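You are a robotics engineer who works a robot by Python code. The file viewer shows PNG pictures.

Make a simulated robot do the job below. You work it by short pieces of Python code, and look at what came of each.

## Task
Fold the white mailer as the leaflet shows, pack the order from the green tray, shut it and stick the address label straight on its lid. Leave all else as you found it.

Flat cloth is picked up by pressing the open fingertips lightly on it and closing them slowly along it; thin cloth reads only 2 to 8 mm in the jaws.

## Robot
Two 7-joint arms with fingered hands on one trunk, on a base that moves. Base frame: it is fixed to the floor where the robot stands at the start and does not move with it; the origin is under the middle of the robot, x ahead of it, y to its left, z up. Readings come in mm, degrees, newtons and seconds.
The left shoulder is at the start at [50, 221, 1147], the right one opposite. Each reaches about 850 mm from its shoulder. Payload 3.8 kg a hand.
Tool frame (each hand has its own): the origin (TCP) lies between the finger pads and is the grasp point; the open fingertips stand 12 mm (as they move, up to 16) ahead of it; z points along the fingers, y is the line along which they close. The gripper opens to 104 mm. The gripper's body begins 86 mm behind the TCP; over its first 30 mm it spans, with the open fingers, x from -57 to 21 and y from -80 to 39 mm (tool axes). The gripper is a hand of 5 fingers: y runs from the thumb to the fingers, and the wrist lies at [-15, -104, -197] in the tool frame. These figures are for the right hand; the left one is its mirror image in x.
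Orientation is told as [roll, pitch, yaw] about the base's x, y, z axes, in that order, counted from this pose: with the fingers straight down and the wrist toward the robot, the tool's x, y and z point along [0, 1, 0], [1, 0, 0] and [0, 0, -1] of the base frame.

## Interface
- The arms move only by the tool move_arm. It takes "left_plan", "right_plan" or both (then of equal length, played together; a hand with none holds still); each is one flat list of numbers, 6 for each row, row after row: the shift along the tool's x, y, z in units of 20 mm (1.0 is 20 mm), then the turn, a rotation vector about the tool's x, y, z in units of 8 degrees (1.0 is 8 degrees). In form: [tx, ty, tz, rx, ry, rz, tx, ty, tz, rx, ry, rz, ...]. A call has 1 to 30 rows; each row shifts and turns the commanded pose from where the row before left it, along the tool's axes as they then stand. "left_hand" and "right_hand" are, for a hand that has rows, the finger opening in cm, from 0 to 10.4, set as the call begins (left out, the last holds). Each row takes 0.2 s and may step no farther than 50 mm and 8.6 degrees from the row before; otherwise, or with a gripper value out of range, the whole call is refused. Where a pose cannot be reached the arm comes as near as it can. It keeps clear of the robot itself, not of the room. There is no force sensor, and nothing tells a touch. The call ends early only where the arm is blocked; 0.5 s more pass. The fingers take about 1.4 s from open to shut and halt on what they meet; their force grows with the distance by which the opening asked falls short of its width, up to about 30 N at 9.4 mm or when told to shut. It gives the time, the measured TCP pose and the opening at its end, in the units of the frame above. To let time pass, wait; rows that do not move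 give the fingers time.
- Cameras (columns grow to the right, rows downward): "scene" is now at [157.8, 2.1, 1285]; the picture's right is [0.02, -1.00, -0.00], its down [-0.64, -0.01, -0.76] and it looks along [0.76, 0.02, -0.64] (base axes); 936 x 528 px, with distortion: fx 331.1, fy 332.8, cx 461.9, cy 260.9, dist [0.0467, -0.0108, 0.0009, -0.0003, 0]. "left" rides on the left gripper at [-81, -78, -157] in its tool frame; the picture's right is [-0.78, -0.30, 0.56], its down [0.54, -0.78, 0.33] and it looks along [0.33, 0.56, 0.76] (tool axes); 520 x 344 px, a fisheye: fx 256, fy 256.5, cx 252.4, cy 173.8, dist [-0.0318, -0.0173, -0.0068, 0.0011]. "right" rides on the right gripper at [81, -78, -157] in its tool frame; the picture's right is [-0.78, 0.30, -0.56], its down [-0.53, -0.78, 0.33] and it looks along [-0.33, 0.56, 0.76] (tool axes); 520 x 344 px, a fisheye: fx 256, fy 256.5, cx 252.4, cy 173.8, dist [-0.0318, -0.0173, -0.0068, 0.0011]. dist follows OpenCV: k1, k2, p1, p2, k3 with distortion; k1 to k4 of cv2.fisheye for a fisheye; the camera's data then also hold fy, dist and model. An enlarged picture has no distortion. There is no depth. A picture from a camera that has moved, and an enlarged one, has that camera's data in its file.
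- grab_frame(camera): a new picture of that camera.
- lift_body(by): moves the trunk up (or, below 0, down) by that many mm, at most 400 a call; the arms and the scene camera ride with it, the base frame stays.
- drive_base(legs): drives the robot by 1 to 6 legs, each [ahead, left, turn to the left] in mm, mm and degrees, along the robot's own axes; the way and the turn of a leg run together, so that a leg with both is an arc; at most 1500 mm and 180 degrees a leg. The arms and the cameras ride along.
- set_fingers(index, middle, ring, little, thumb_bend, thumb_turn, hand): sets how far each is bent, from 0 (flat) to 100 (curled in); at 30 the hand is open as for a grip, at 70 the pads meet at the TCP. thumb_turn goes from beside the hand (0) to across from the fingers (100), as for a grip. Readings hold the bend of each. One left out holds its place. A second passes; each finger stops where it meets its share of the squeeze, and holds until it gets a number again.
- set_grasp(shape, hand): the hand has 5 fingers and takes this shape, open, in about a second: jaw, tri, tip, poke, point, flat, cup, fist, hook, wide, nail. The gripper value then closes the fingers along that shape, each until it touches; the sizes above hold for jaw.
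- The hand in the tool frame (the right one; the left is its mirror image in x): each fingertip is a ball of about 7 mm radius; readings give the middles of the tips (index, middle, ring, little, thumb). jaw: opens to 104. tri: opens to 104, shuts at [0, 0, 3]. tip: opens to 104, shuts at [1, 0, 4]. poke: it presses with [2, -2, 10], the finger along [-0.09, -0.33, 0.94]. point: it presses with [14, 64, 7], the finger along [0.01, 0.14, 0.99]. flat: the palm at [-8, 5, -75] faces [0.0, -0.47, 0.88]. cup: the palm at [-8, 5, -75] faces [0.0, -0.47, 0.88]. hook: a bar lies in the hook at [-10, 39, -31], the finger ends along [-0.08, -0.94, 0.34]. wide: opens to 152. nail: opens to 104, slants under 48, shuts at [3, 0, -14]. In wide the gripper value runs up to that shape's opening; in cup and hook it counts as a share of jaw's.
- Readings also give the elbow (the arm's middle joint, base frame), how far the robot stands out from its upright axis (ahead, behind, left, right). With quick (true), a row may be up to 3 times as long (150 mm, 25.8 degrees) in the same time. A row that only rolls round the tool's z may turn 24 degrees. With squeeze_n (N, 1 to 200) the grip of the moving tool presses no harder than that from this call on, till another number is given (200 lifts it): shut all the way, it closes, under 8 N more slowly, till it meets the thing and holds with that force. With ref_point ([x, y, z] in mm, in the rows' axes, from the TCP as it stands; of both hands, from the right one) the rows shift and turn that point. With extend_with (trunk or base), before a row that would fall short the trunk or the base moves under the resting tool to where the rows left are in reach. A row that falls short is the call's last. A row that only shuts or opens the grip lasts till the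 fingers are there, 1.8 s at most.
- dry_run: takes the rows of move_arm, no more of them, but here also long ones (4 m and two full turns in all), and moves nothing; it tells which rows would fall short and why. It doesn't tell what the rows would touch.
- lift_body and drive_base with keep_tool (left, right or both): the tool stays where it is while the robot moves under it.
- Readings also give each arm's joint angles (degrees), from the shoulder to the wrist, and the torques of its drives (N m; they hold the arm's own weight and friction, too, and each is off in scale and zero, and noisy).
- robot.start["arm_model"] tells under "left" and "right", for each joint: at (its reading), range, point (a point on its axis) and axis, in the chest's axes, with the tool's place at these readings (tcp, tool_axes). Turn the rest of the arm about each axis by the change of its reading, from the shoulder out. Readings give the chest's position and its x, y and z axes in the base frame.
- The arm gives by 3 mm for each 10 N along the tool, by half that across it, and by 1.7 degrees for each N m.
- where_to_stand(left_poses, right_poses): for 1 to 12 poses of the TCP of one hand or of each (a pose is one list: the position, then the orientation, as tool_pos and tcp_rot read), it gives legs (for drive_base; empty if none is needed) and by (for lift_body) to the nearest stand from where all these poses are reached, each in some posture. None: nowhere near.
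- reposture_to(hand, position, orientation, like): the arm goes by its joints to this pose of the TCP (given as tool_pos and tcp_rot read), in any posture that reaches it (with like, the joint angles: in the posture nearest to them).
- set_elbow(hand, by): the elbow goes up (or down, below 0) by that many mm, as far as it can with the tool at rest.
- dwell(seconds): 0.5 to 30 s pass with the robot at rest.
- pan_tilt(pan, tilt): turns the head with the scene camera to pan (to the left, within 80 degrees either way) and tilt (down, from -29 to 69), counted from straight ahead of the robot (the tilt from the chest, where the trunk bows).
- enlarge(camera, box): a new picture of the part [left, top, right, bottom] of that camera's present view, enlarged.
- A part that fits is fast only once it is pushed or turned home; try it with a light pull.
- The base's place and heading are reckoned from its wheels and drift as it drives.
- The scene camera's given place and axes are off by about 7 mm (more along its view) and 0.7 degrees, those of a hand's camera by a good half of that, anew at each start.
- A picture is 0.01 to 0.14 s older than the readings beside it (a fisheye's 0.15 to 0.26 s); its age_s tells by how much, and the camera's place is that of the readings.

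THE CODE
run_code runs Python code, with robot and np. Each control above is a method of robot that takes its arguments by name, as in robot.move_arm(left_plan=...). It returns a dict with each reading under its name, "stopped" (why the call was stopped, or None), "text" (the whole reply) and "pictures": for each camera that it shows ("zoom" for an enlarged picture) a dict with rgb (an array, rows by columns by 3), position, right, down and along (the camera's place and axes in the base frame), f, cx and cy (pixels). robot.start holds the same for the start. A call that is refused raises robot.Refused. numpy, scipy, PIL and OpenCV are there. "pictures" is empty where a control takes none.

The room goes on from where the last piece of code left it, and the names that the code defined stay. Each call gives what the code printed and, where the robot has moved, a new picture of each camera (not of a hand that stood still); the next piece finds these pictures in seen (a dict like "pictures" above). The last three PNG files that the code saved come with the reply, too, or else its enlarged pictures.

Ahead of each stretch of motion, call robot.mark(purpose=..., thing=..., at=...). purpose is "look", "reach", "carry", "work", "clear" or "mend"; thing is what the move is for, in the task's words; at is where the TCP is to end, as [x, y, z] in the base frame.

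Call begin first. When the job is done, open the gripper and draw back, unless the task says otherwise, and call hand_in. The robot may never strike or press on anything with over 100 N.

Request:
begin()

```text
The code runs in /workdir/runs/start0.
t: 0.0
left_tool_pos: [469.5, 300.0, 1117.1]
left_tcp_rot: [0.0, 0.0, -0.1]
left_finger_gap: 103.9
left_shape: jaw
left_bend: [30.0, 30.0, 30.0, 30.0, 30.0, 97.0]
left_fingertips: [[-6.6, 57.5, 3.1], [10.6, 59.1, 3.9], [28.6, 60.2, -0.3], [43.4, 56.0, -19.0], [-0.4, -59.2, 1.9]]
left_joint angles: [61.0, 57.4, -13.3, 118.8, 64.0, -108.7, 32.9]
left_joint torques: [10.82, 4.42, 5.74, 1.62, -0.49, 0.67, 0.08]
left_elbow: [199.7, 462.2, 1073.5]
right_tool_pos: [458.1, -192.6, 1076.0]
right_tcp_rot: [-0.1, 0.1, 0.1]
right_finger_gap: 103.7
right_shape: jaw
right_bend: [30.0, 30.0, 30.0, 30.0, 30.0, 97.0]
right_fingertips: [[5.6, 58.7, 3.0], [-10.6, 59.0, 3.6], [-28.5, 59.7, 0.3], [-42.4, 56.8, -18.6], [-0.7, -58.9, 1.0]]
right_joint angles: [75.2, 56.8, -40.4, 127.6, -116.0, 102.8, -125.7]
right_joint torques: [12.04, 1.35, 6.86, 0.59, -0.66, -0.38, -0.01]
right_elbow: [221.3, -452.9, 1100.9]
trunk travel left (down, up): [-225.0, 231.0]
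robot x, y, heading: [0.6, 0.9, 0.2]
stands out: [545.0, 387.0, 543.0, 532.0]
chest position: [12.1, -0.6, 1152.7]
chest axes: [[0.99, 0.0, -0.1411], [0.0, 1.0, 0.0], [0.1411, 0.0, 0.99]]
head pan, tilt: [1.2, 32.0]
at 0 s; pictures: scene, right, left
```

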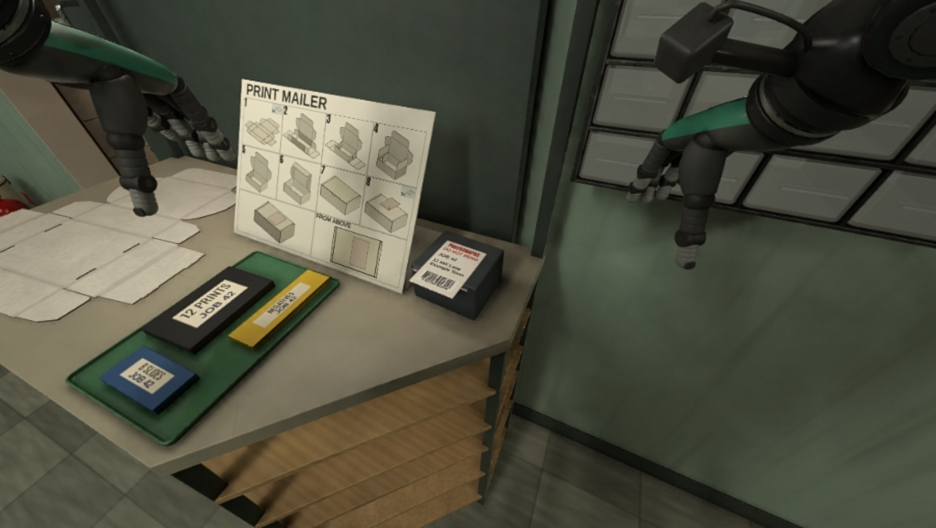

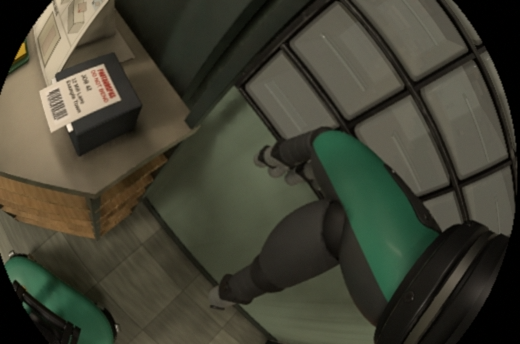

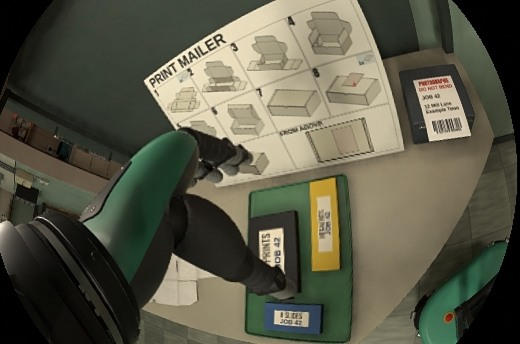

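```python
from PIL import Image
import json
print(robot.start.keys())
print(robot.start['arm_model'])
for k,v in robot.start['pictures'].items(): print(k,{a:b for a,b in v.items() if a!='rgb'})
r=robot.enlarge(camera='scene',box=[225,70,445,300])
print(r['text'])
z=r['pictures']['zoom']; print(z['rgb'].shape)
Image.fromarray(z['rgb']).save('a.png')
r=robot.enlarge(camera='left',box=[130,0,410,190])
Image.fromarray(r['pictures']['zoom']['rgb']).save('b.png')
```

```text
dict_keys(['stopped', 'text', 't', 'left_tool_pos', 'left_tcp_rot', 'left_finger_gap', 'left_shape', 'left_bend', 'left_fingertips', 'left_joint angles', 'left_joint torques', 'left_elbow', 'right_tool_pos', 'right_tcp_rot', 'right_finger_gap', 'right_shape', 'right_bend', 'right_fingertips', 'right_joint angles', 'right_joint torques', 'right_elbow', 'trunk travel left (down, up)', 'robot x, y, heading', 'stands out', 'chest position', 'chest axes', 'head pan, tilt', 'pictures', 'arm_model'])
{'left': {'at': [60.99, 57.38, -13.26, 118.83, 63.97, -108.71, 32.86], 'range': [[-66.0, 170.0], [-23.0, 147.0], [-147.0, 147.0], [2.0, 144.0], [-164.0, 164.0], [-115.0, 115.0], [-172.0, 172.0]], 'point': [[39.7, 152.1, 0.2], [39.7, 221.1, 0.2], [81.0, 294.9, -22.7], [196.4, 463.4, -53.7], [252.8, 429.4, 33.3], [327.3, 314.7, 209.4], [366.2, 314.7, 170.6]], 'axis': [[0.0, -1.0, 0.0], [0.4847, 0.0, 0.8747], [-0.4715, -0.8422, 0.2613], [0.6059, -0.5247, -0.598], [-0.334, 0.5144, -0.7898], [-0.383, -0.8397, -0.385], [-0.7086, -0.0003, 0.7056]], 'slides': [False, False, False, False, False, False, False], 'tcp': [458.5, 299.8, 28.9], 'tool_axes': [[0.0001, 1.0, 0.0006], [0.99, -0.0002, 0.1413], [0.1413, 0.0005, -0.99]]}, 'right': {'at': [75.21, 56.76, -40.37, 127.62, -116.04, 102.77, -125.72], 'range': [[-66.0, 170.0],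 [-23.0, 147.0], [-147.0, 147.0], [2.0, 144.0], [-164.0, 164.0], [-115.0, 115.0], [-172.0, 172.0]], 'point': [[39.7, -152.1, 0.2], [39.7, -221.1, 0.2], [86.1, -294.4, -12.0], [215.7, -454.9, -22.9], [266.8, -385.0, 43.4], [321.5, -208.4, 168.1], [360.5, -208.4, 129.3]], 'axis': [[0.0, -1.0, 0.0], [-0.255, 0.0, -0.9669], [0.53, -0.8364, -0.1398], [-0.451, -0.4177, 0.7888], [0.2452, 0.7918, 0.5595], [-0.5731, 0.5838, -0.5751], [0.7084, 0.0001, -0.7058]], 'slides': [False, False, False, False, False, False, False], 'tcp': [452.7, -193.3, -12.4], 'tool_axes': [[-0.0001, 1.0, 0.0001], [0.99, 0.0001, 0.1409], [0.1409, 0.0001, -0.99]]}}
scene {'position': array([ 157.8,    2.1, 1285. ]), 'right': array([ 0.0208, -0.9998, -0.0029]), 'down': array([-0.6443, -0.0111, -0.7647]), 'along': array([ 0.7645,  0.0178, -0.6444]), 'f': 331.1, 'cx': 461.9, 'cy': 260.9, 'fy': 332.8, 'dist': array([ 0.0467, -0.0108,  0.0009, -0.0003,  0.    ]), 'model': 'radial', 'age_s': 0.055}
right {'position': array([ 381.4, -112.3, 1231.1]), 'right': array([ 0.297 , -0.7759,  0.5566]), 'down': array([-0.7771, -0.5351, -0.3314]), 'along': array([ 0.5549, -0.334 , -0.7619]), 'f': 256.0, 'cx': 252.4, 'cy': 173.8, 'fy': 256.5, 'dist': array([-0.0318, -0.0173, -0.0068,  0.0011]), 'model': 'fisheye', 'age_s': 0.245}
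left {'position': array([ 389.4,  217.4, 1271.9]), 'right': array([-0.2962, -0.7759, -0.5571]), 'down': array([-0.7768,  0.535 , -0.3322]), 'along': array([ 0.5558,  0.3344, -0.7612]), 'f': 256.0, 'cx': 252.4, 'cy': 173.8, 'fy': 256.5, 'dist': array([-0.0318, -0.0173, -0.0068,  0.0011]), 'model': 'fisheye', 'age_s': 0.169}
2.32 times; it has an f, cx and cy of its own
(526, 936, 3)
at 0 s; pictures: a.png, b.png
```

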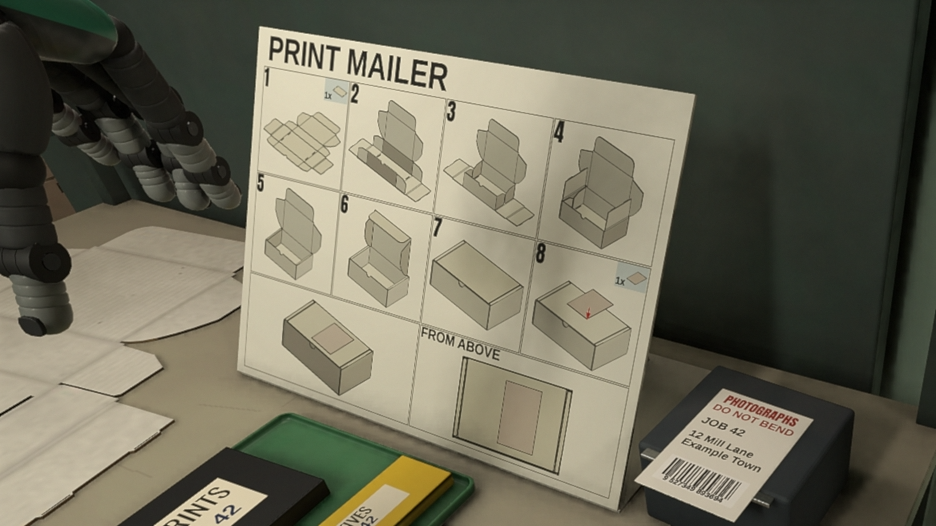

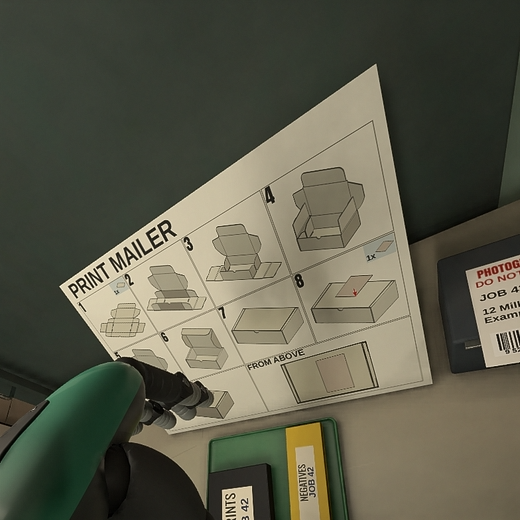

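```python
def zoom(cam,box,name=None):
    r=robot.enlarge(camera=cam,box=box)
    z=r['pictures']['zoom']
    if name: Image.fromarray(z['rgb']).save(name)
    return z
z1=zoom('scene',[238,95,330,160],'a.png')
z2=zoom('scene',[320,110,430,185],'b.png')
z3=zoom('scene',[238,145,330,210],'c.png')
```

```text
at 0 s; pictures: a.png, b.png, c.png
```

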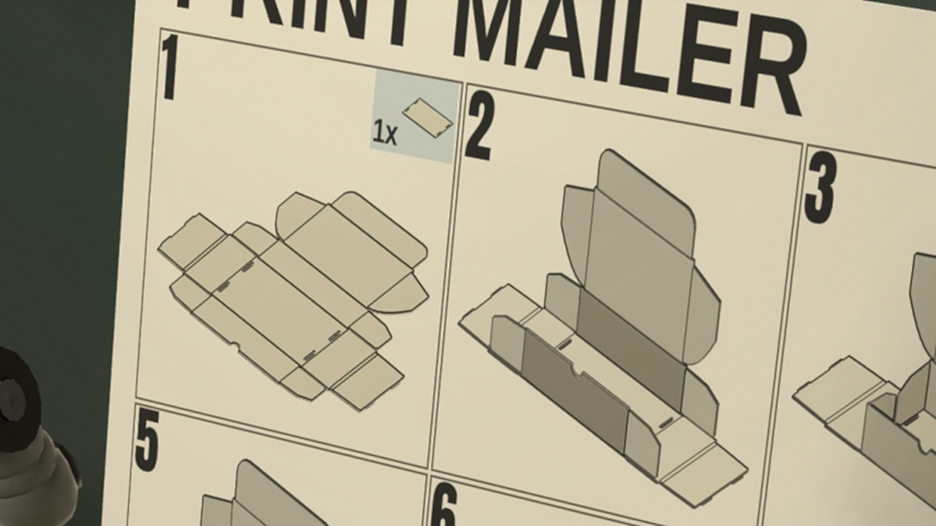

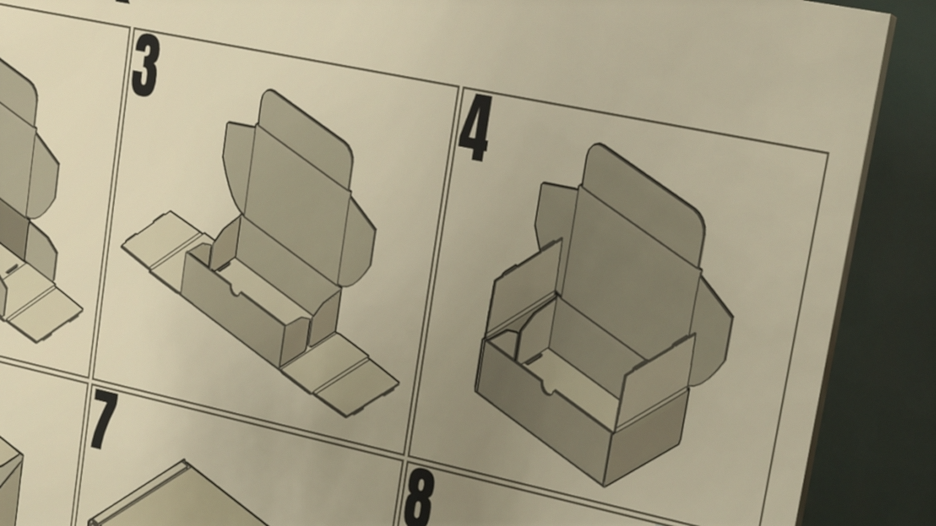

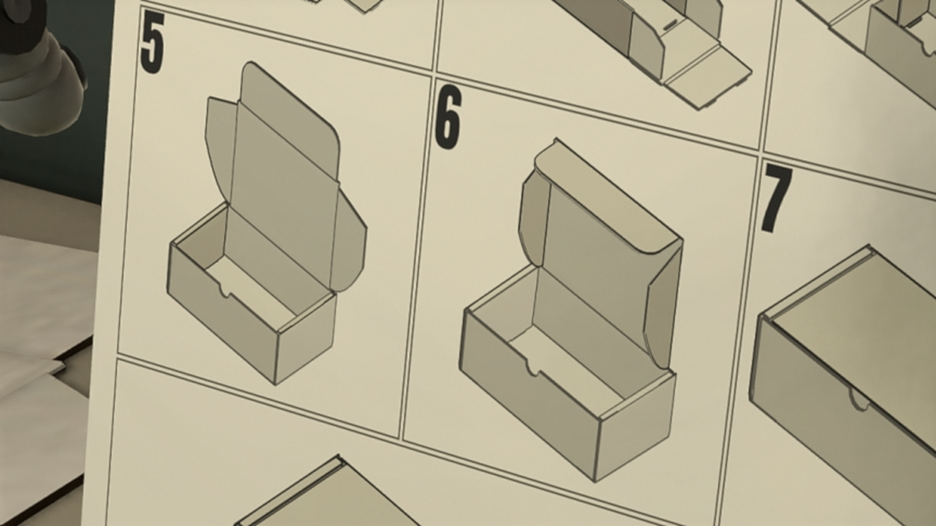

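```python
z1=zoom('scene',[312,160,425,285],'a.png')
z2=zoom('scene',[0,150,260,330],'b.png')
z3=zoom('scene',[390,215,520,330],'c.png')
```

```text
at 0 s; pictures: a.png, b.png, c.png
```

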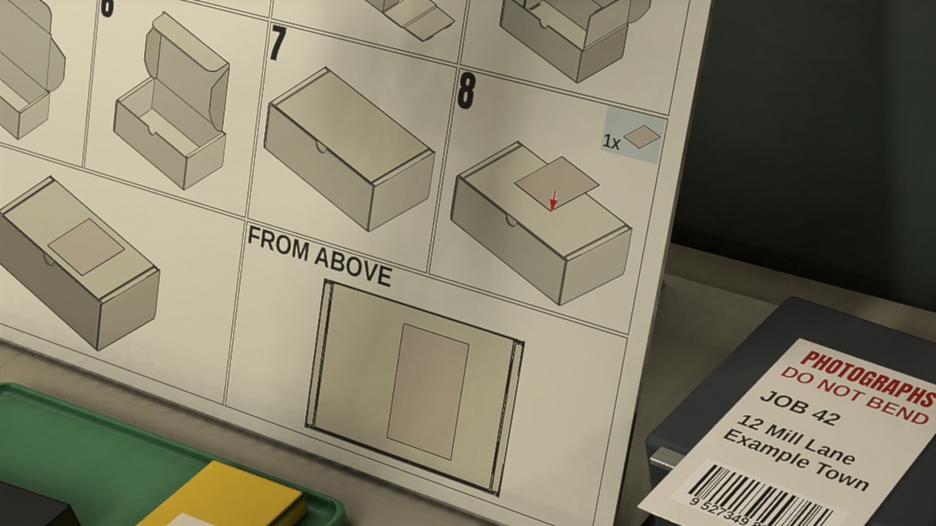

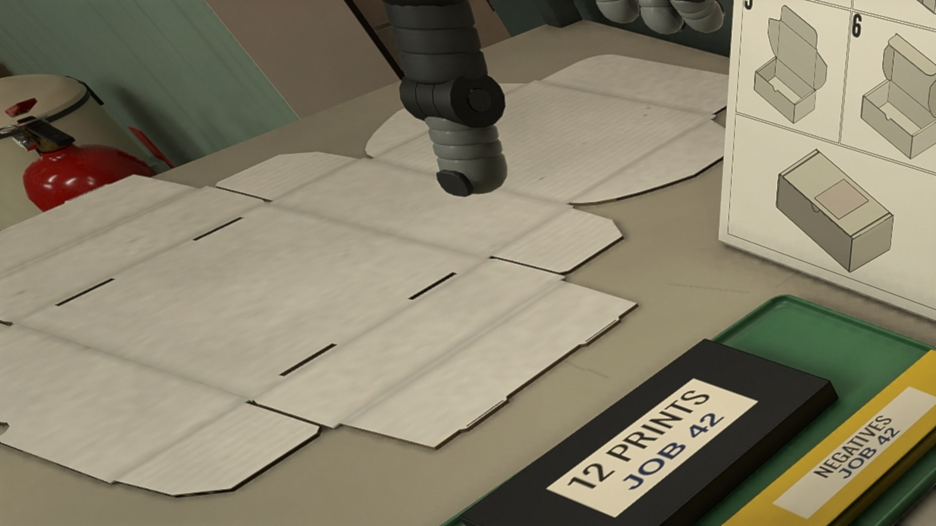

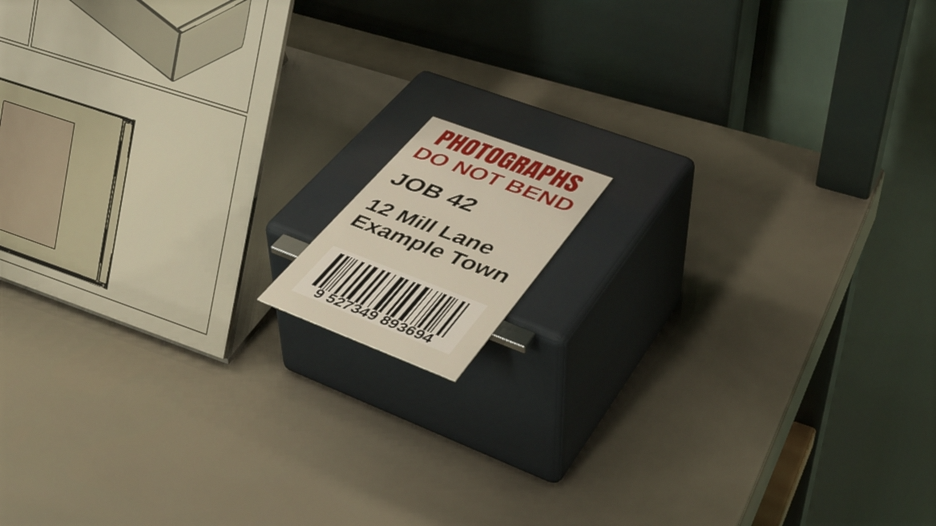

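```python
import cv2
from scipy.spatial.transform import Rotation as Rot
np.set_printoptions(precision=1,suppress=True,linewidth=150)
def camR(c): return np.array([c['right'],c['down'],c['along']],float).T
def Kof(c): return np.array([[c['f'],0,c['cx']],[0,c.get('fy',c['f']),c['cy']],[0,0,1.]])
def ray(c,px):
    p=np.array(px,float).reshape(-1,1,2); m=c.get('model')
    if m=='fisheye': u=cv2.fisheye.undistortPoints(p,Kof(c),np.array(c['dist'],float))
    elif c.get('dist') is not None and m: u=cv2.undistortPointsIter(p,Kof(c),np.array(c['dist'],float),None,None,(3,50,1e-9))
    else: u=cv2.undistortPoints(p,Kof(c),None)
    u=u.reshape(-1,2); d=np.c_[u,np.ones(len(u))]@camR(c).T
    d/=np.linalg.norm(d,axis=1)[:,None]
    return d[0] if np.ndim(px)==1 else d
def onz(c,px,z):
    d=np.atleast_2d(ray(c,px)); o=np.array(c['position'],float)
    P=o+d*((z-o[2])/d[:,2])[:,None]
    return P[0] if np.ndim(px)==1 else P
def proj(c,P):
    Q=(np.atleast_2d(np.array(P,float))-c['position'])@camR(c); m=c.get('model')
    if m=='fisheye': u=cv2.fisheye.projectPoints(Q.reshape(-1,1,3),np.zeros(3),np.zeros(3),Kof(c),np.array(c['dist'],float))[0]
    else: u=cv2.projectPoints(Q.reshape(-1,1,3),np.zeros(3),np.zeros(3),Kof(c),np.array(c['dist'],float) if m and c.get('dist') is not None else None)[0]
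    u=u.reshape(-1,2)
    return u[0] if np.ndim(P)==1 else u
def tri(*obs):
    A=np.zeros((3,3));b=np.zeros(3);L=[]
    for c,px in obs:
        d=ray(c,px);M=np.eye(3)-np.outer(d,d);A+=M;b+=M@c['position'];L.append((M,c['position']))
    P=np.linalg.solve(A,b)
    return P,[round(float(np.linalg.norm(M@(P-o))),1) for M,o in L]
S0=robot.start['pictures']
print({k:v for k,v in z3.items() if k!='rgb'})
zl=zoom('left',[385,55,485,155],'b.png')
zr=zoom('right',[25,45,150,165],'c.png')
zlab=z3
robot.mark(purpose='look',thing='white mailer')
r=robot.pan_tilt(pan=45,tilt=32)
print(r['text'])
```

```text
{'position': array([ 157.8,    2.1, 1285. ]), 'right': array([ 0., -1., -0.]), 'down': array([-0.6, -0. , -0.8]), 'along': array([ 0.8,  0. , -0.6]), 'f': 1524.4, 'cx': 499.6, 'cy': 209.9, 'age_s': 0.055}
t: 1.5
left_tool_pos: [469.5, 300.0, 1117.1]
left_tcp_rot: [0.0, 0.0, -0.1]
left_finger_gap: 103.9
left_shape: jaw
left_bend: [30.0, 30.0, 30.0, 30.0, 30.0, 97.0]
left_fingertips: [[-6.6, 57.5, 3.1], [10.6, 59.1, 3.9], [28.6, 60.2, -0.3], [43.4, 56.0, -19.0], [-0.4, -59.2, 1.9]]
left_joint angles: [61.0, 57.4, -13.3, 118.8, 64.0, -108.7, 32.9]
left_joint torques: [10.73, 4.5, 5.42, 1.51, -0.52, 0.6, 0.07]
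left_elbow: [199.7, 462.2, 1073.5]
right_tool_pos: [458.1, -192.6, 1076.0]
right_tcp_rot: [-0.1, 0.1, 0.1]
right_finger_gap: 103.7
right_shape: jaw
right_bend: [30.0, 30.0, 30.0, 30.0, 30.0, 97.0]
right_fingertips: [[5.6, 58.7, 3.0], [-10.6, 59.0, 3.6], [-28.5, 59.7, 0.3], [-42.4, 56.8, -18.6], [-0.7, -58.9, 1.0]]
right_joint angles: [75.2, 56.8, -40.4, 127.6, -116.0, 102.8, -125.7]
right_joint torques: [11.69, 1.66, 6.91, 0.65, -0.65, -0.32, -0.03]
right_elbow: [221.3, -452.9, 1100.9]
trunk travel left (down, up): [-225.0, 231.0]
robot x, y, heading: [0.6, 0.9, 0.2]
stands out: [545.0, 387.0, 543.0, 532.0]
chest position: [12.1, -0.6, 1152.7]
chest axes: [[0.99, 0.0, -0.141], [0.0, 1.0, 0.0], [0.141, 0.0, 0.99]]
head pan, tilt: [45.0, 32.0]
at 2 s; pictures: scene, b.png, c.png
```

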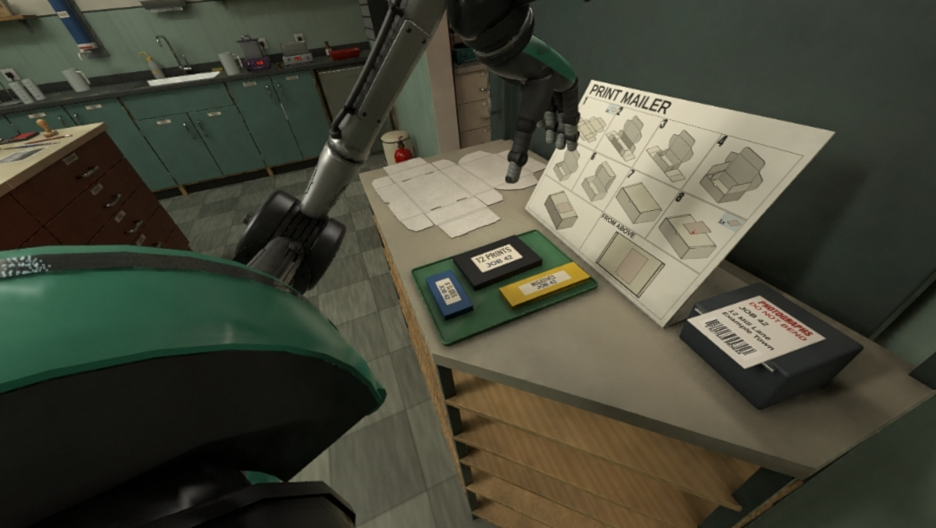

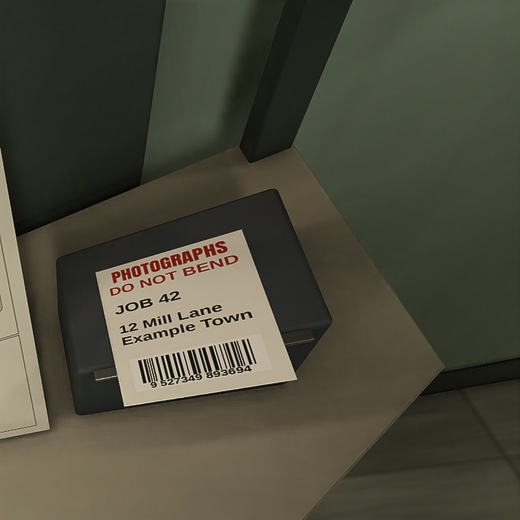

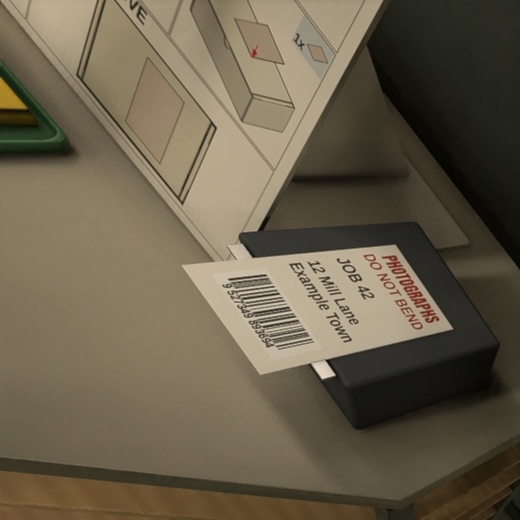

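```python
S1=seen['scene']
L=[tri((zlab,a),(zl,b),(zr,c)) for a,b,c in [((433,116),(95,271),(397,244)),((613,177),(242,229),(453,329)),((456,381),(297,379),(260,374)),((257,299),(123,406),(182,264))]]
for l in L: print(l)
print('corner',tri((S0['scene'],(510,343)),(zl,(445,369)),(zr,(402,500))))
print('leaflet corner',tri((zlab,(228,361)),(zl,(49,431)),))
zm=zoom('scene',[350,125,580,255],'a.png')
zt=zoom('scene',[395,215,625,355],'b.png')
ztl=zoom('left',[225,165,375,344],'c.png')
```

```text
(array([609.5,  42.8, 939.8]), [9.3, 6.9, 3.3])
(array([574.7, -22.5, 939.4]), [9.6, 7.1, 3.4])
(array([477.8,  28.6, 937.6]), [8.4, 6.5, 3.2])
(array([511.9,  94.5, 938.4]), [8.5, 6.4, 3.7])
corner (array([465.2, -59.1, 858.4]), [6.1, 5.6, 1.1])
leaflet corner (array([550.7, 119.1, 871. ]), [8.3, 8.3])
at 2 s; pictures: a.png, b.png, c.png
```

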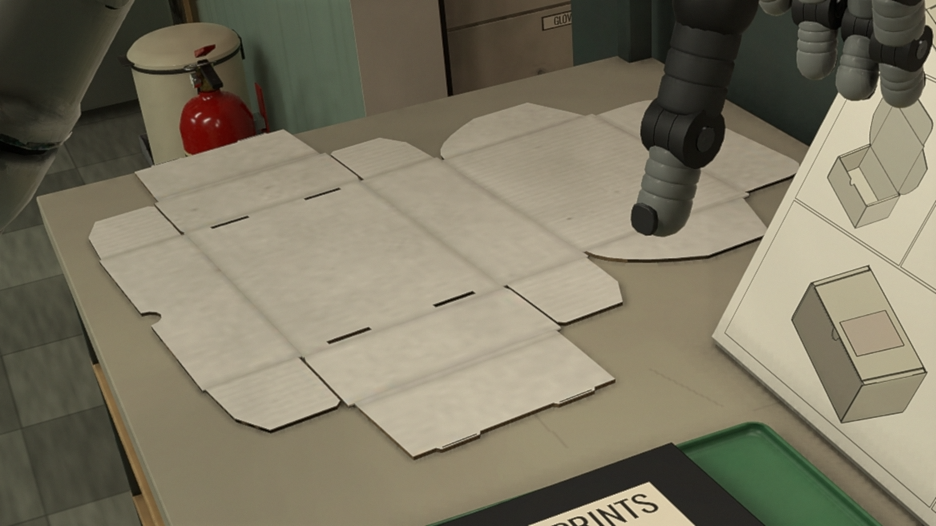

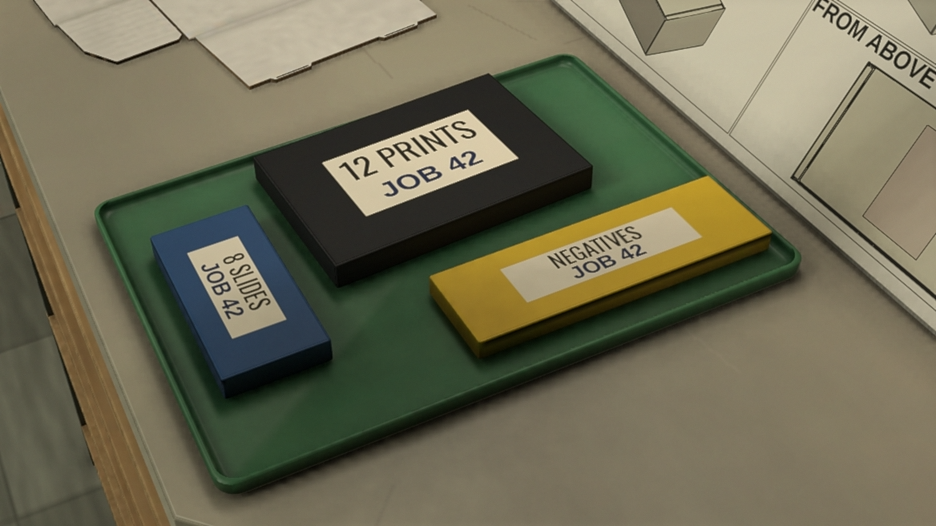

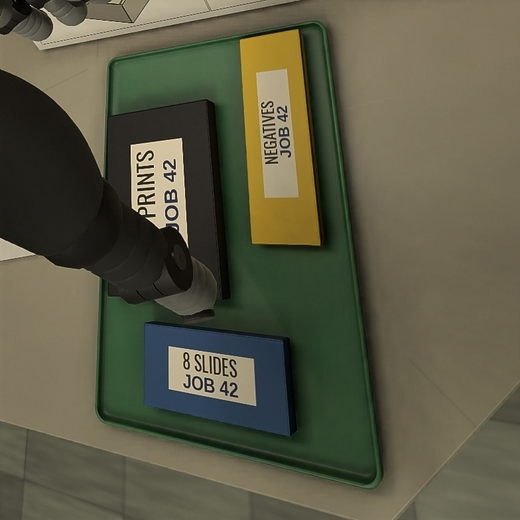

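```python
ZT=862
def ortho(c,z,x0,x1,y0,y1,s=1.0,name=None,T=None,grid=50):
    # top view: up = +x, left = +y ; T maps (x,y) to base
    xs=np.arange(x1,x0,-1/s); ys=np.arange(y1,y0,-1/s)
    X,Y=np.meshgrid(xs,ys,indexing='ij')
    P=np.c_[X.ravel(),Y.ravel(),np.full(X.size,z)]
    if T is not None: P=T(P)
    u=proj(c,P).reshape(X.shape+(2,)).astype(np.float32)
    beh=((P-c['position'])@c['along']).reshape(X.shape)<1
    u[beh]=-10
    im=cv2.remap(c['rgb'],u[...,0],u[...,1],cv2.INTER_CUBIC)
    if grid:
        for x in np.arange(np.ceil(x0/grid)*grid,x1,grid):
            r_=int(round((x1-x)*s)); cv2.line(im,(0,r_),(8,r_),(255,255,0),1); cv2.putText(im,'%d'%x,(10,r_+4),0,0.38,(255,255,0),1)
            for y in np.arange(np.ceil(y0/grid)*grid,y1,grid):
                cv2.drawMarker(im,(int(round((y1-y)*s)),r_),(255,0,0),0,5,1)
        for y in np.arange(np.ceil(y0/grid)*grid,y1,grid):
            c_=int(round((y1-y)*s)); cv2.putText(im,'%d'%y,(c_-12,12),0,0.38,(255,255,0),1)
    if name: Image.fromarray(im).save(name)
    return im
_=ortho(S1,ZT,150,1150,-200,1200,0.8,'a.png',grid=100)
for n,c,p in [('tbl front left',zm,(36,198)),('tbl front right',zt,(176,519)),('tbl back left',zm,(617,57)),
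 ('base FL',zm,(183,233)),('base FR',zm,(302,357)),('base BR',zm,(507,286)),('base BL',zm,(362,179)),('front wall L',zm,(99,261)),('front wall R',zm,(204,391)),('lid hinge R',zm,(587,253)),('lid hinge L',zm,(441,158)),('lid end L',zm,(597,115)),('lid end R',zm,(747,193))]:
    print(n,onz(c,p,ZT))
```

```text
tbl front left [ 619.8 1113.6  862. ]
tbl front right [297.3 360.7 862. ]
tbl back left [1124.8  899.   862. ]
base FL [648.8 942.3 862. ]
base FR [577.2 712.4 862. ]
base BR [724.8 667.9 862. ]
base BL [796.8 896.8 862. ]
front wall L [581.2 958.2 862. ]
front wall R [512.  731.9 862. ]
lid hinge R [793.5 654.5 862. ]
lid hinge L [862.3 870.9 862. ]
lid end L [1001.1  819.6  862. ]
lid end R [934.9 619.  862. ]
at 2 s; pictures: a.png
```

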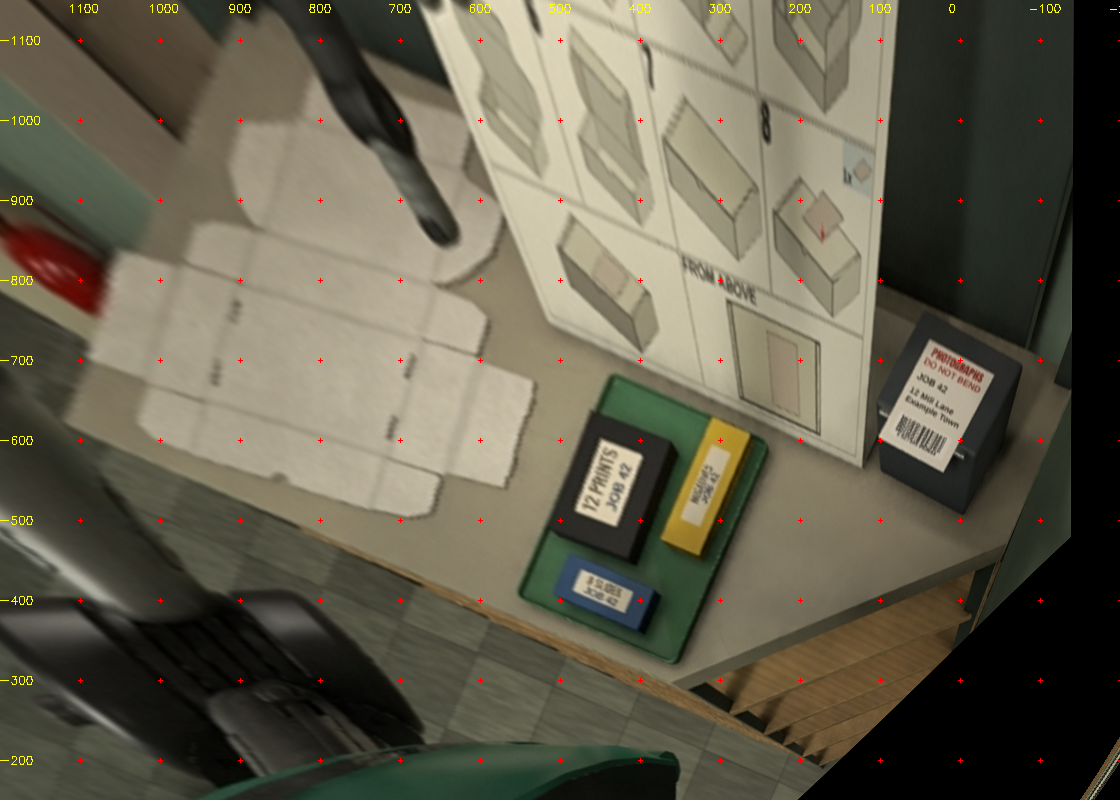

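```python
robot.mark(purpose='look',thing='floor beside the table')
r=robot.pan_tilt(pan=80,tilt=40)
S2=r['pictures']['scene']
_=ortho(S2,0,-1200,1300,-500,2300,0.35,'a.png',grid=250)
```

```text
Traceback (most recent call last):
  File "code7", line 3, in <module>
    S2=r['pictures']['scene']
       ~~~~~~~~~~~~~^^^^^^^^^
KeyError: 'scene'
at 3 s; pictures: scene
```

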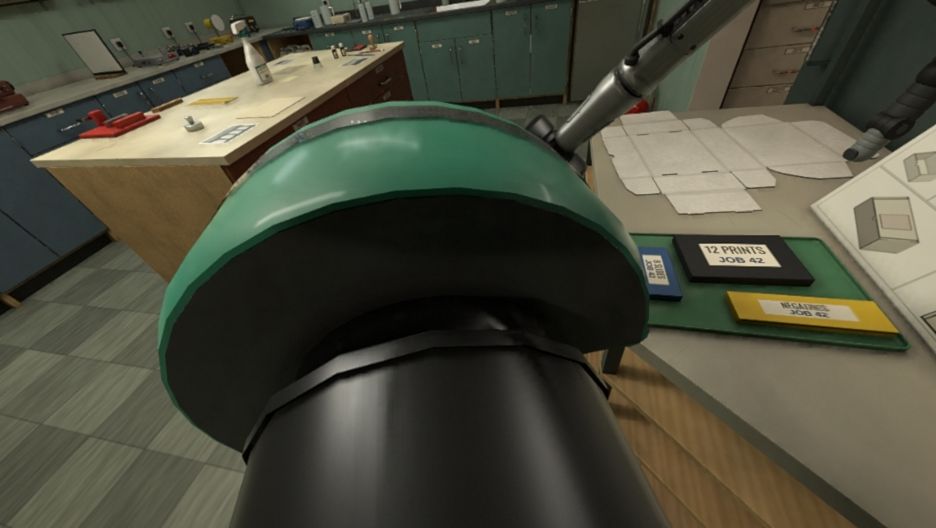

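```python
S2=seen['scene']
for p in [(30,160),(228,164),(403,42)]: print(onz(S2,p,900))
print(onz(S2,(168,282),0))
for p in [(105,124),(190,250)]: print(onz(S1,p,900),onz(S1,p,0))
n=np.array([np.cos(np.radians(-23.2)),np.sin(np.radians(-23.2))]);t=np.array([-n[1],n[0]])
for p in [(30,160),(228,164),(403,42)]:
    q=onz(S2,p,900)[:2]; print(q@n,q@t)
q=tri((S0['scene'],(178,470)),(S1,(438,366)));print(q)
print(robot.where_to_stand(left_poses=[[650,950,900,0,0,-20]],right_poses=[[580,700,900,0,0,-20]])['text'])
```

```text
[-1510.9  1743.2   900. ]
[-549.9 1248.9  900. ]
[ 107.7 3094.1  900. ]
[-1716.4  1998.4     0. ]
[ 106.5 3031.9  900. ] [  52.5 9888.4    0. ]
[110.  977.6 900. ] [  64.3 3081.3    0. ]
-2075.4701779265133 1007.0228426236744
-997.3881832757047 931.2527944547655
-1119.9303879564336 2886.322966729731
(array([331.3, 408.7, 747.4]), [0.9, 0.9])
legs: [[75.0, 675.0, 0.0]]
by: 0.0
at 3 s; pictures: scene
```

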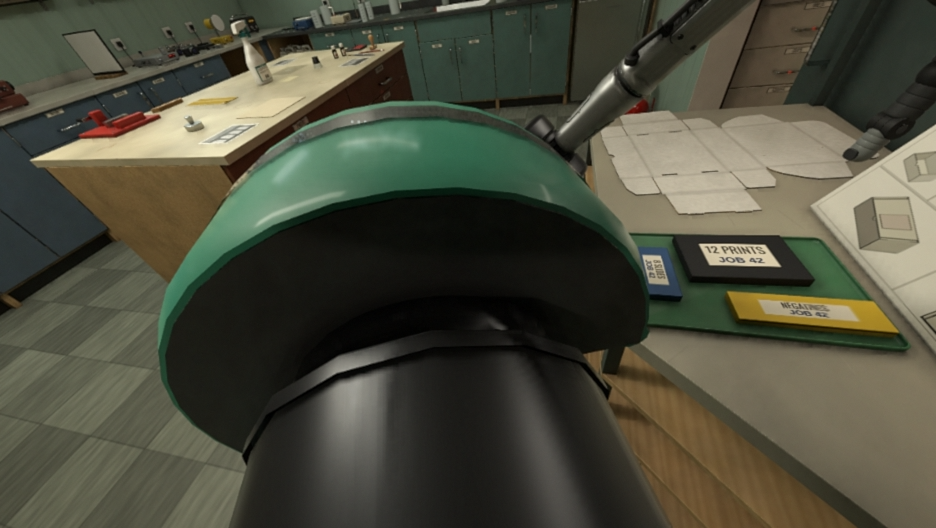

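```python
for z in (100,250,400):
    print(z,[onz(S0['right'],p,z) for p in [(20,253),(70,285),(112,318),(115,338)]])
    print(z,[onz(S0['left'],p,z) for p in [(500,242),(455,275),(415,310),(418,338)]])
a=ortho(S0['right'],250,-100,700,-500,500,0.6,grid=100);b=ortho(S0['left'],250,-100,700,-500,500,0.6,grid=100)
Image.fromarray(np.hstack([b,a])).save('a.png')
```

```text
100 [array([187.9, 252.5, 100. ]), array([220.1, -25. , 100. ]), array([ 184.7, -245.7,  100. ]), array([  98.2, -287.7,  100. ])]
100 [array([ 171.4, -265.5,  100. ]), array([204.8,  22.2, 100. ]), array([168.2, 250.7, 100. ]), array([ 23.5, 278.6, 100. ])]
250 [array([213.6, 204.1, 250. ]), array([241.5, -36.5, 250. ]), array([ 210.8, -228. ,  250. ]), array([ 135.8, -264.5,  250. ])]
250 [array([ 199.3, -203.7,  250. ]), array([228.4,  47.1, 250. ]), array([196.5, 246.4, 250. ]), array([ 70.4, 270.8, 250. ])]
400 [array([239.3, 155.7, 400. ]), array([262.9, -48.1, 400. ]), array([ 236.9, -210.3,  400. ]), array([ 173.3, -241.2,  400. ])]
400 [array([ 227.2, -141.9,  400. ]), array([252. ,  72.1, 400. ]), array([224.8, 242.2, 400. ]), array([117.2, 263. , 400. ])]
at 3 s; pictures: a.png
```

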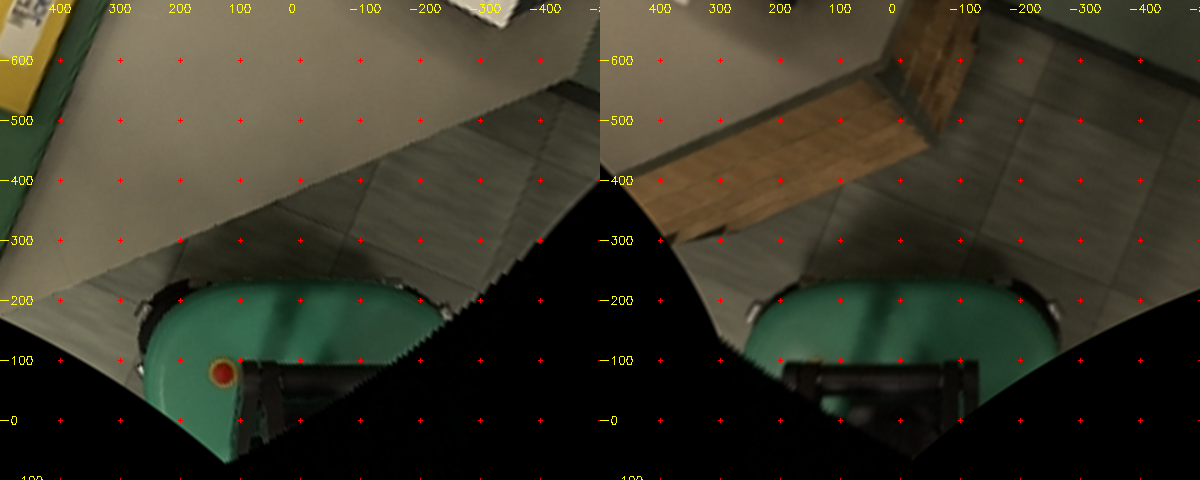

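```python
robot.mark(purpose='reach',thing='white mailer',at=[680,1130,1117])
robot.pan_tilt(pan=0,tilt=42)
r=robot.drive_base(legs=[[-205,200,-23.2],[25,830,4]])
print(r['text'])
```

```text
t: 11.8
left_tool_pos: [708.4, 1128.6, 1116.7]
left_tcp_rot: [0.1, 0.0, -19.0]
left_finger_gap: 103.9
left_shape: jaw
left_bend: [30.0, 30.0, 30.0, 30.0, 30.0, 97.0]
left_fingertips: [[-6.6, 57.5, 3.1], [10.6, 59.1, 3.9], [28.6, 60.2, -0.3], [43.4, 56.0, -19.0], [-0.4, -59.2, 1.9]]
left_joint angles: [61.0, 57.4, -13.2, 118.8, 64.0, -108.7, 32.9]
left_joint torques: [11.31, 4.01, 5.49, 1.55, -0.47, 0.56, 0.01]
left_elbow: [506.6, 1373.9, 1070.6]
right_tool_pos: [535.3, 667.2, 1075.3]
right_tcp_rot: [0.1, 0.1, -18.9]
right_finger_gap: 103.7
right_shape: jaw
right_bend: [30.0, 30.0, 30.0, 30.0, 30.0, 97.0]
right_fingertips: [[5.6, 58.7, 3.0], [-10.6, 59.0, 3.6], [-28.5, 59.7, 0.3], [-42.4, 56.8, -18.6], [-0.7, -58.9, 1.0]]
right_joint angles: [75.2, 56.8, -40.4, 127.6, -116.0, 102.8, -125.7]
right_joint torques: [10.96, 1.53, 6.93, 0.35, -0.56, -0.4, -0.1]
right_elbow: [230.9, 500.3, 1099.7]
trunk travel left (down, up): [-225.0, 231.0]
robot x, y, heading: [168.4, 999.0, -18.8]
stands out: [545.0, 378.0, 543.0, 533.0]
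chest position: [177.5, 996.5, 1152.1]
chest axes: [[0.9359, -0.3228, -0.1412], [0.3261, 0.9453, 0.0006], [0.1333, -0.0466, 0.99]]
head pan, tilt: [0.1, 42.0]
at 12 s; pictures: scene, right, left
```

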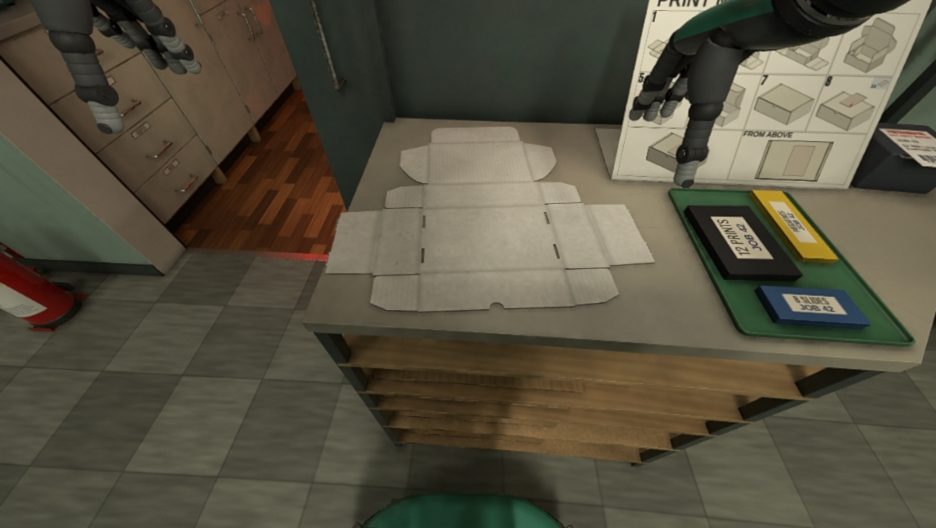

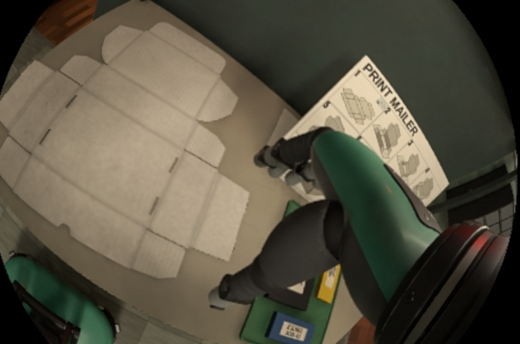

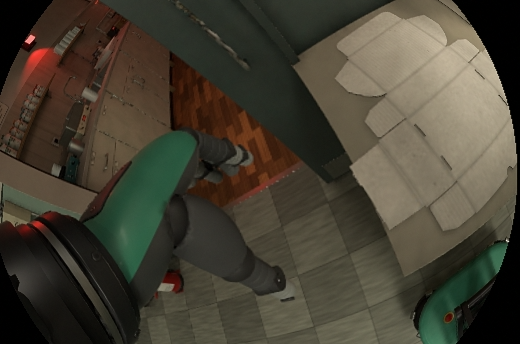

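```python
S3=dict(seen); R3=r
zs=zoom('scene',[315,115,665,320],'a.png')
zR=zoom('right',[0,15,260,285],'b.png')
zL=zoom('left',[325,5,520,240],'c.png')
```

```text
at 12 s; pictures: a.png, b.png, c.png
```

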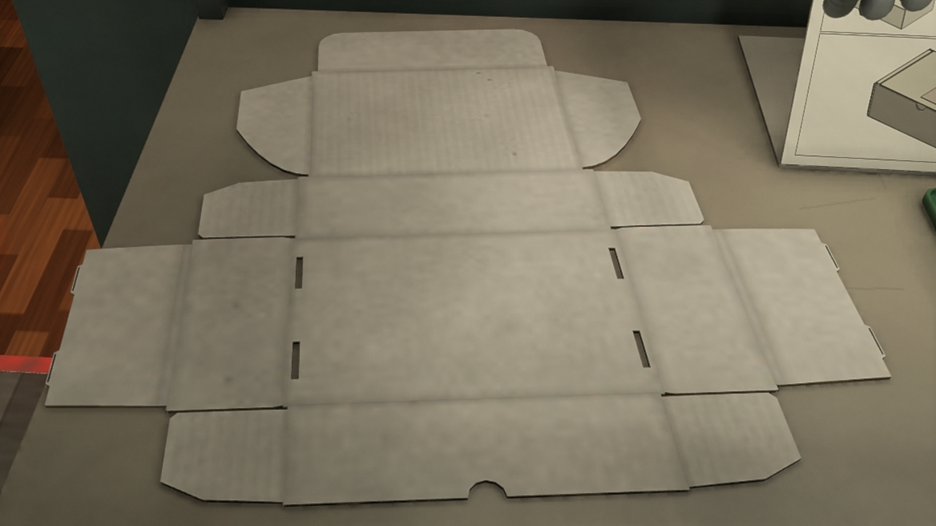

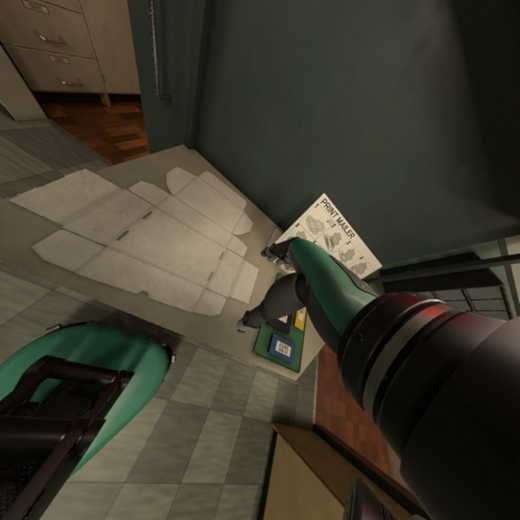

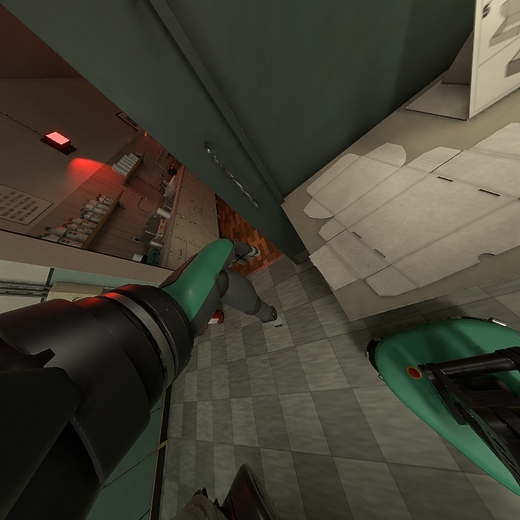

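```python
zs1=zoom('scene',[500,180,670,315],'a.png')
zs2=zoom('scene',[315,180,485,315],'b.png')
zs3=zoom('scene',[380,115,590,215],'c.png')
```

```text
at 12 s; pictures: a.png, b.png, c.png
```

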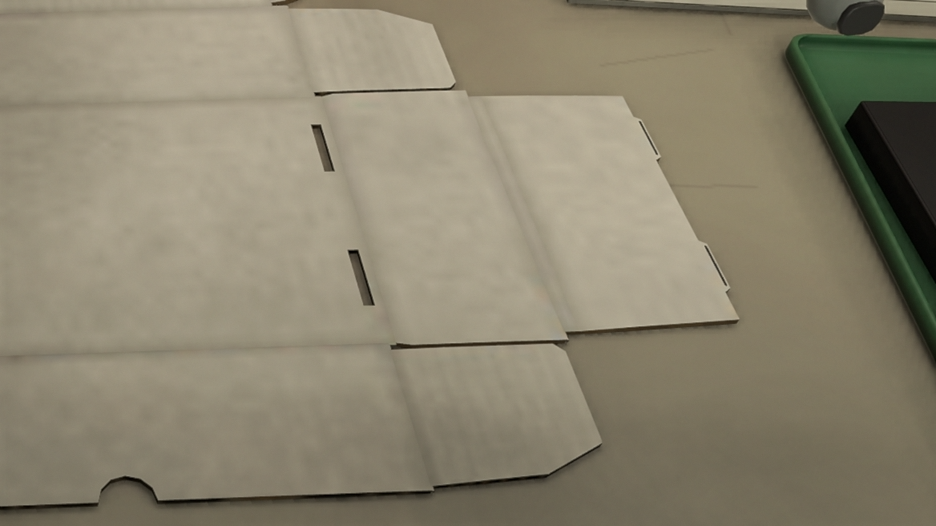

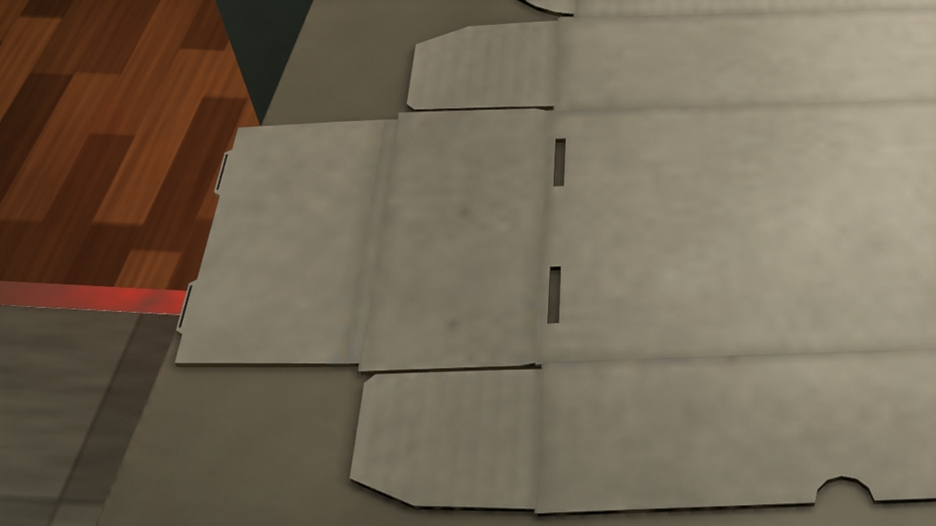

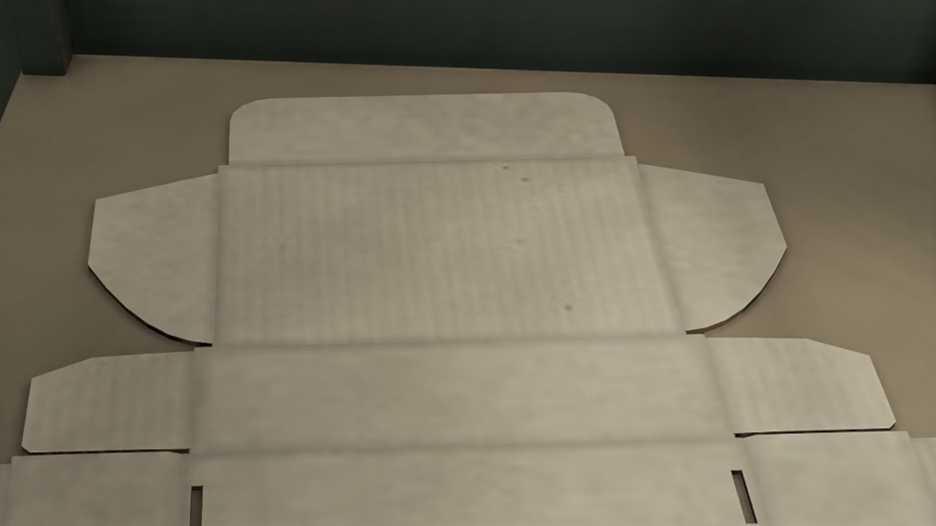

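```python
def Rz(a): 
    a=np.radians(a); return np.array([[np.cos(a),-np.sin(a),0],[np.sin(a),np.cos(a),0],[0,0,1]])
WO=np.array([168.4,999.0,0]); WH=-18.8; WR=Rz(WH)
def w2b(P): return np.array(P,float)@WR.T+WO
def b2w(P): return (np.array(P,float)-WO)@WR
def camW(c):
    d=dict(c); d['position']=b2w(c['position'])
    for k in ('right','down','along'): d[k]=np.array(c[k],float)@WR
    return d
hz={'right':[],'left':[]}
for bx in [[95,10,245,160],[95,140,255,285],[15,45,135,175],[20,150,140,270]]:
    hz['right'].append(zoom('right',bx))
for bx in [[330,5,440,115],[345,110,460,235],[410,40,500,150]]:
    hz['left'].append(zoom('left',bx))
Image.fromarray(np.vstack([np.hstack([z['rgb'] for z in hz['right'][:2]]),np.hstack([z['rgb'] for z in hz['right'][2:]])])).save('a.png')
Image.fromarray(np.hstack([z['rgb'] for z in hz['left']])).save('b.png')
ims=[ortho(camW(S3[k]),ZT,370,1030,-360,290,0.8) for k in ('scene','right','left')]
Image.fromarray(np.hstack(ims)).save('c.png')
```

```text
at 12 s; pictures: a.png, b.png, c.png
```

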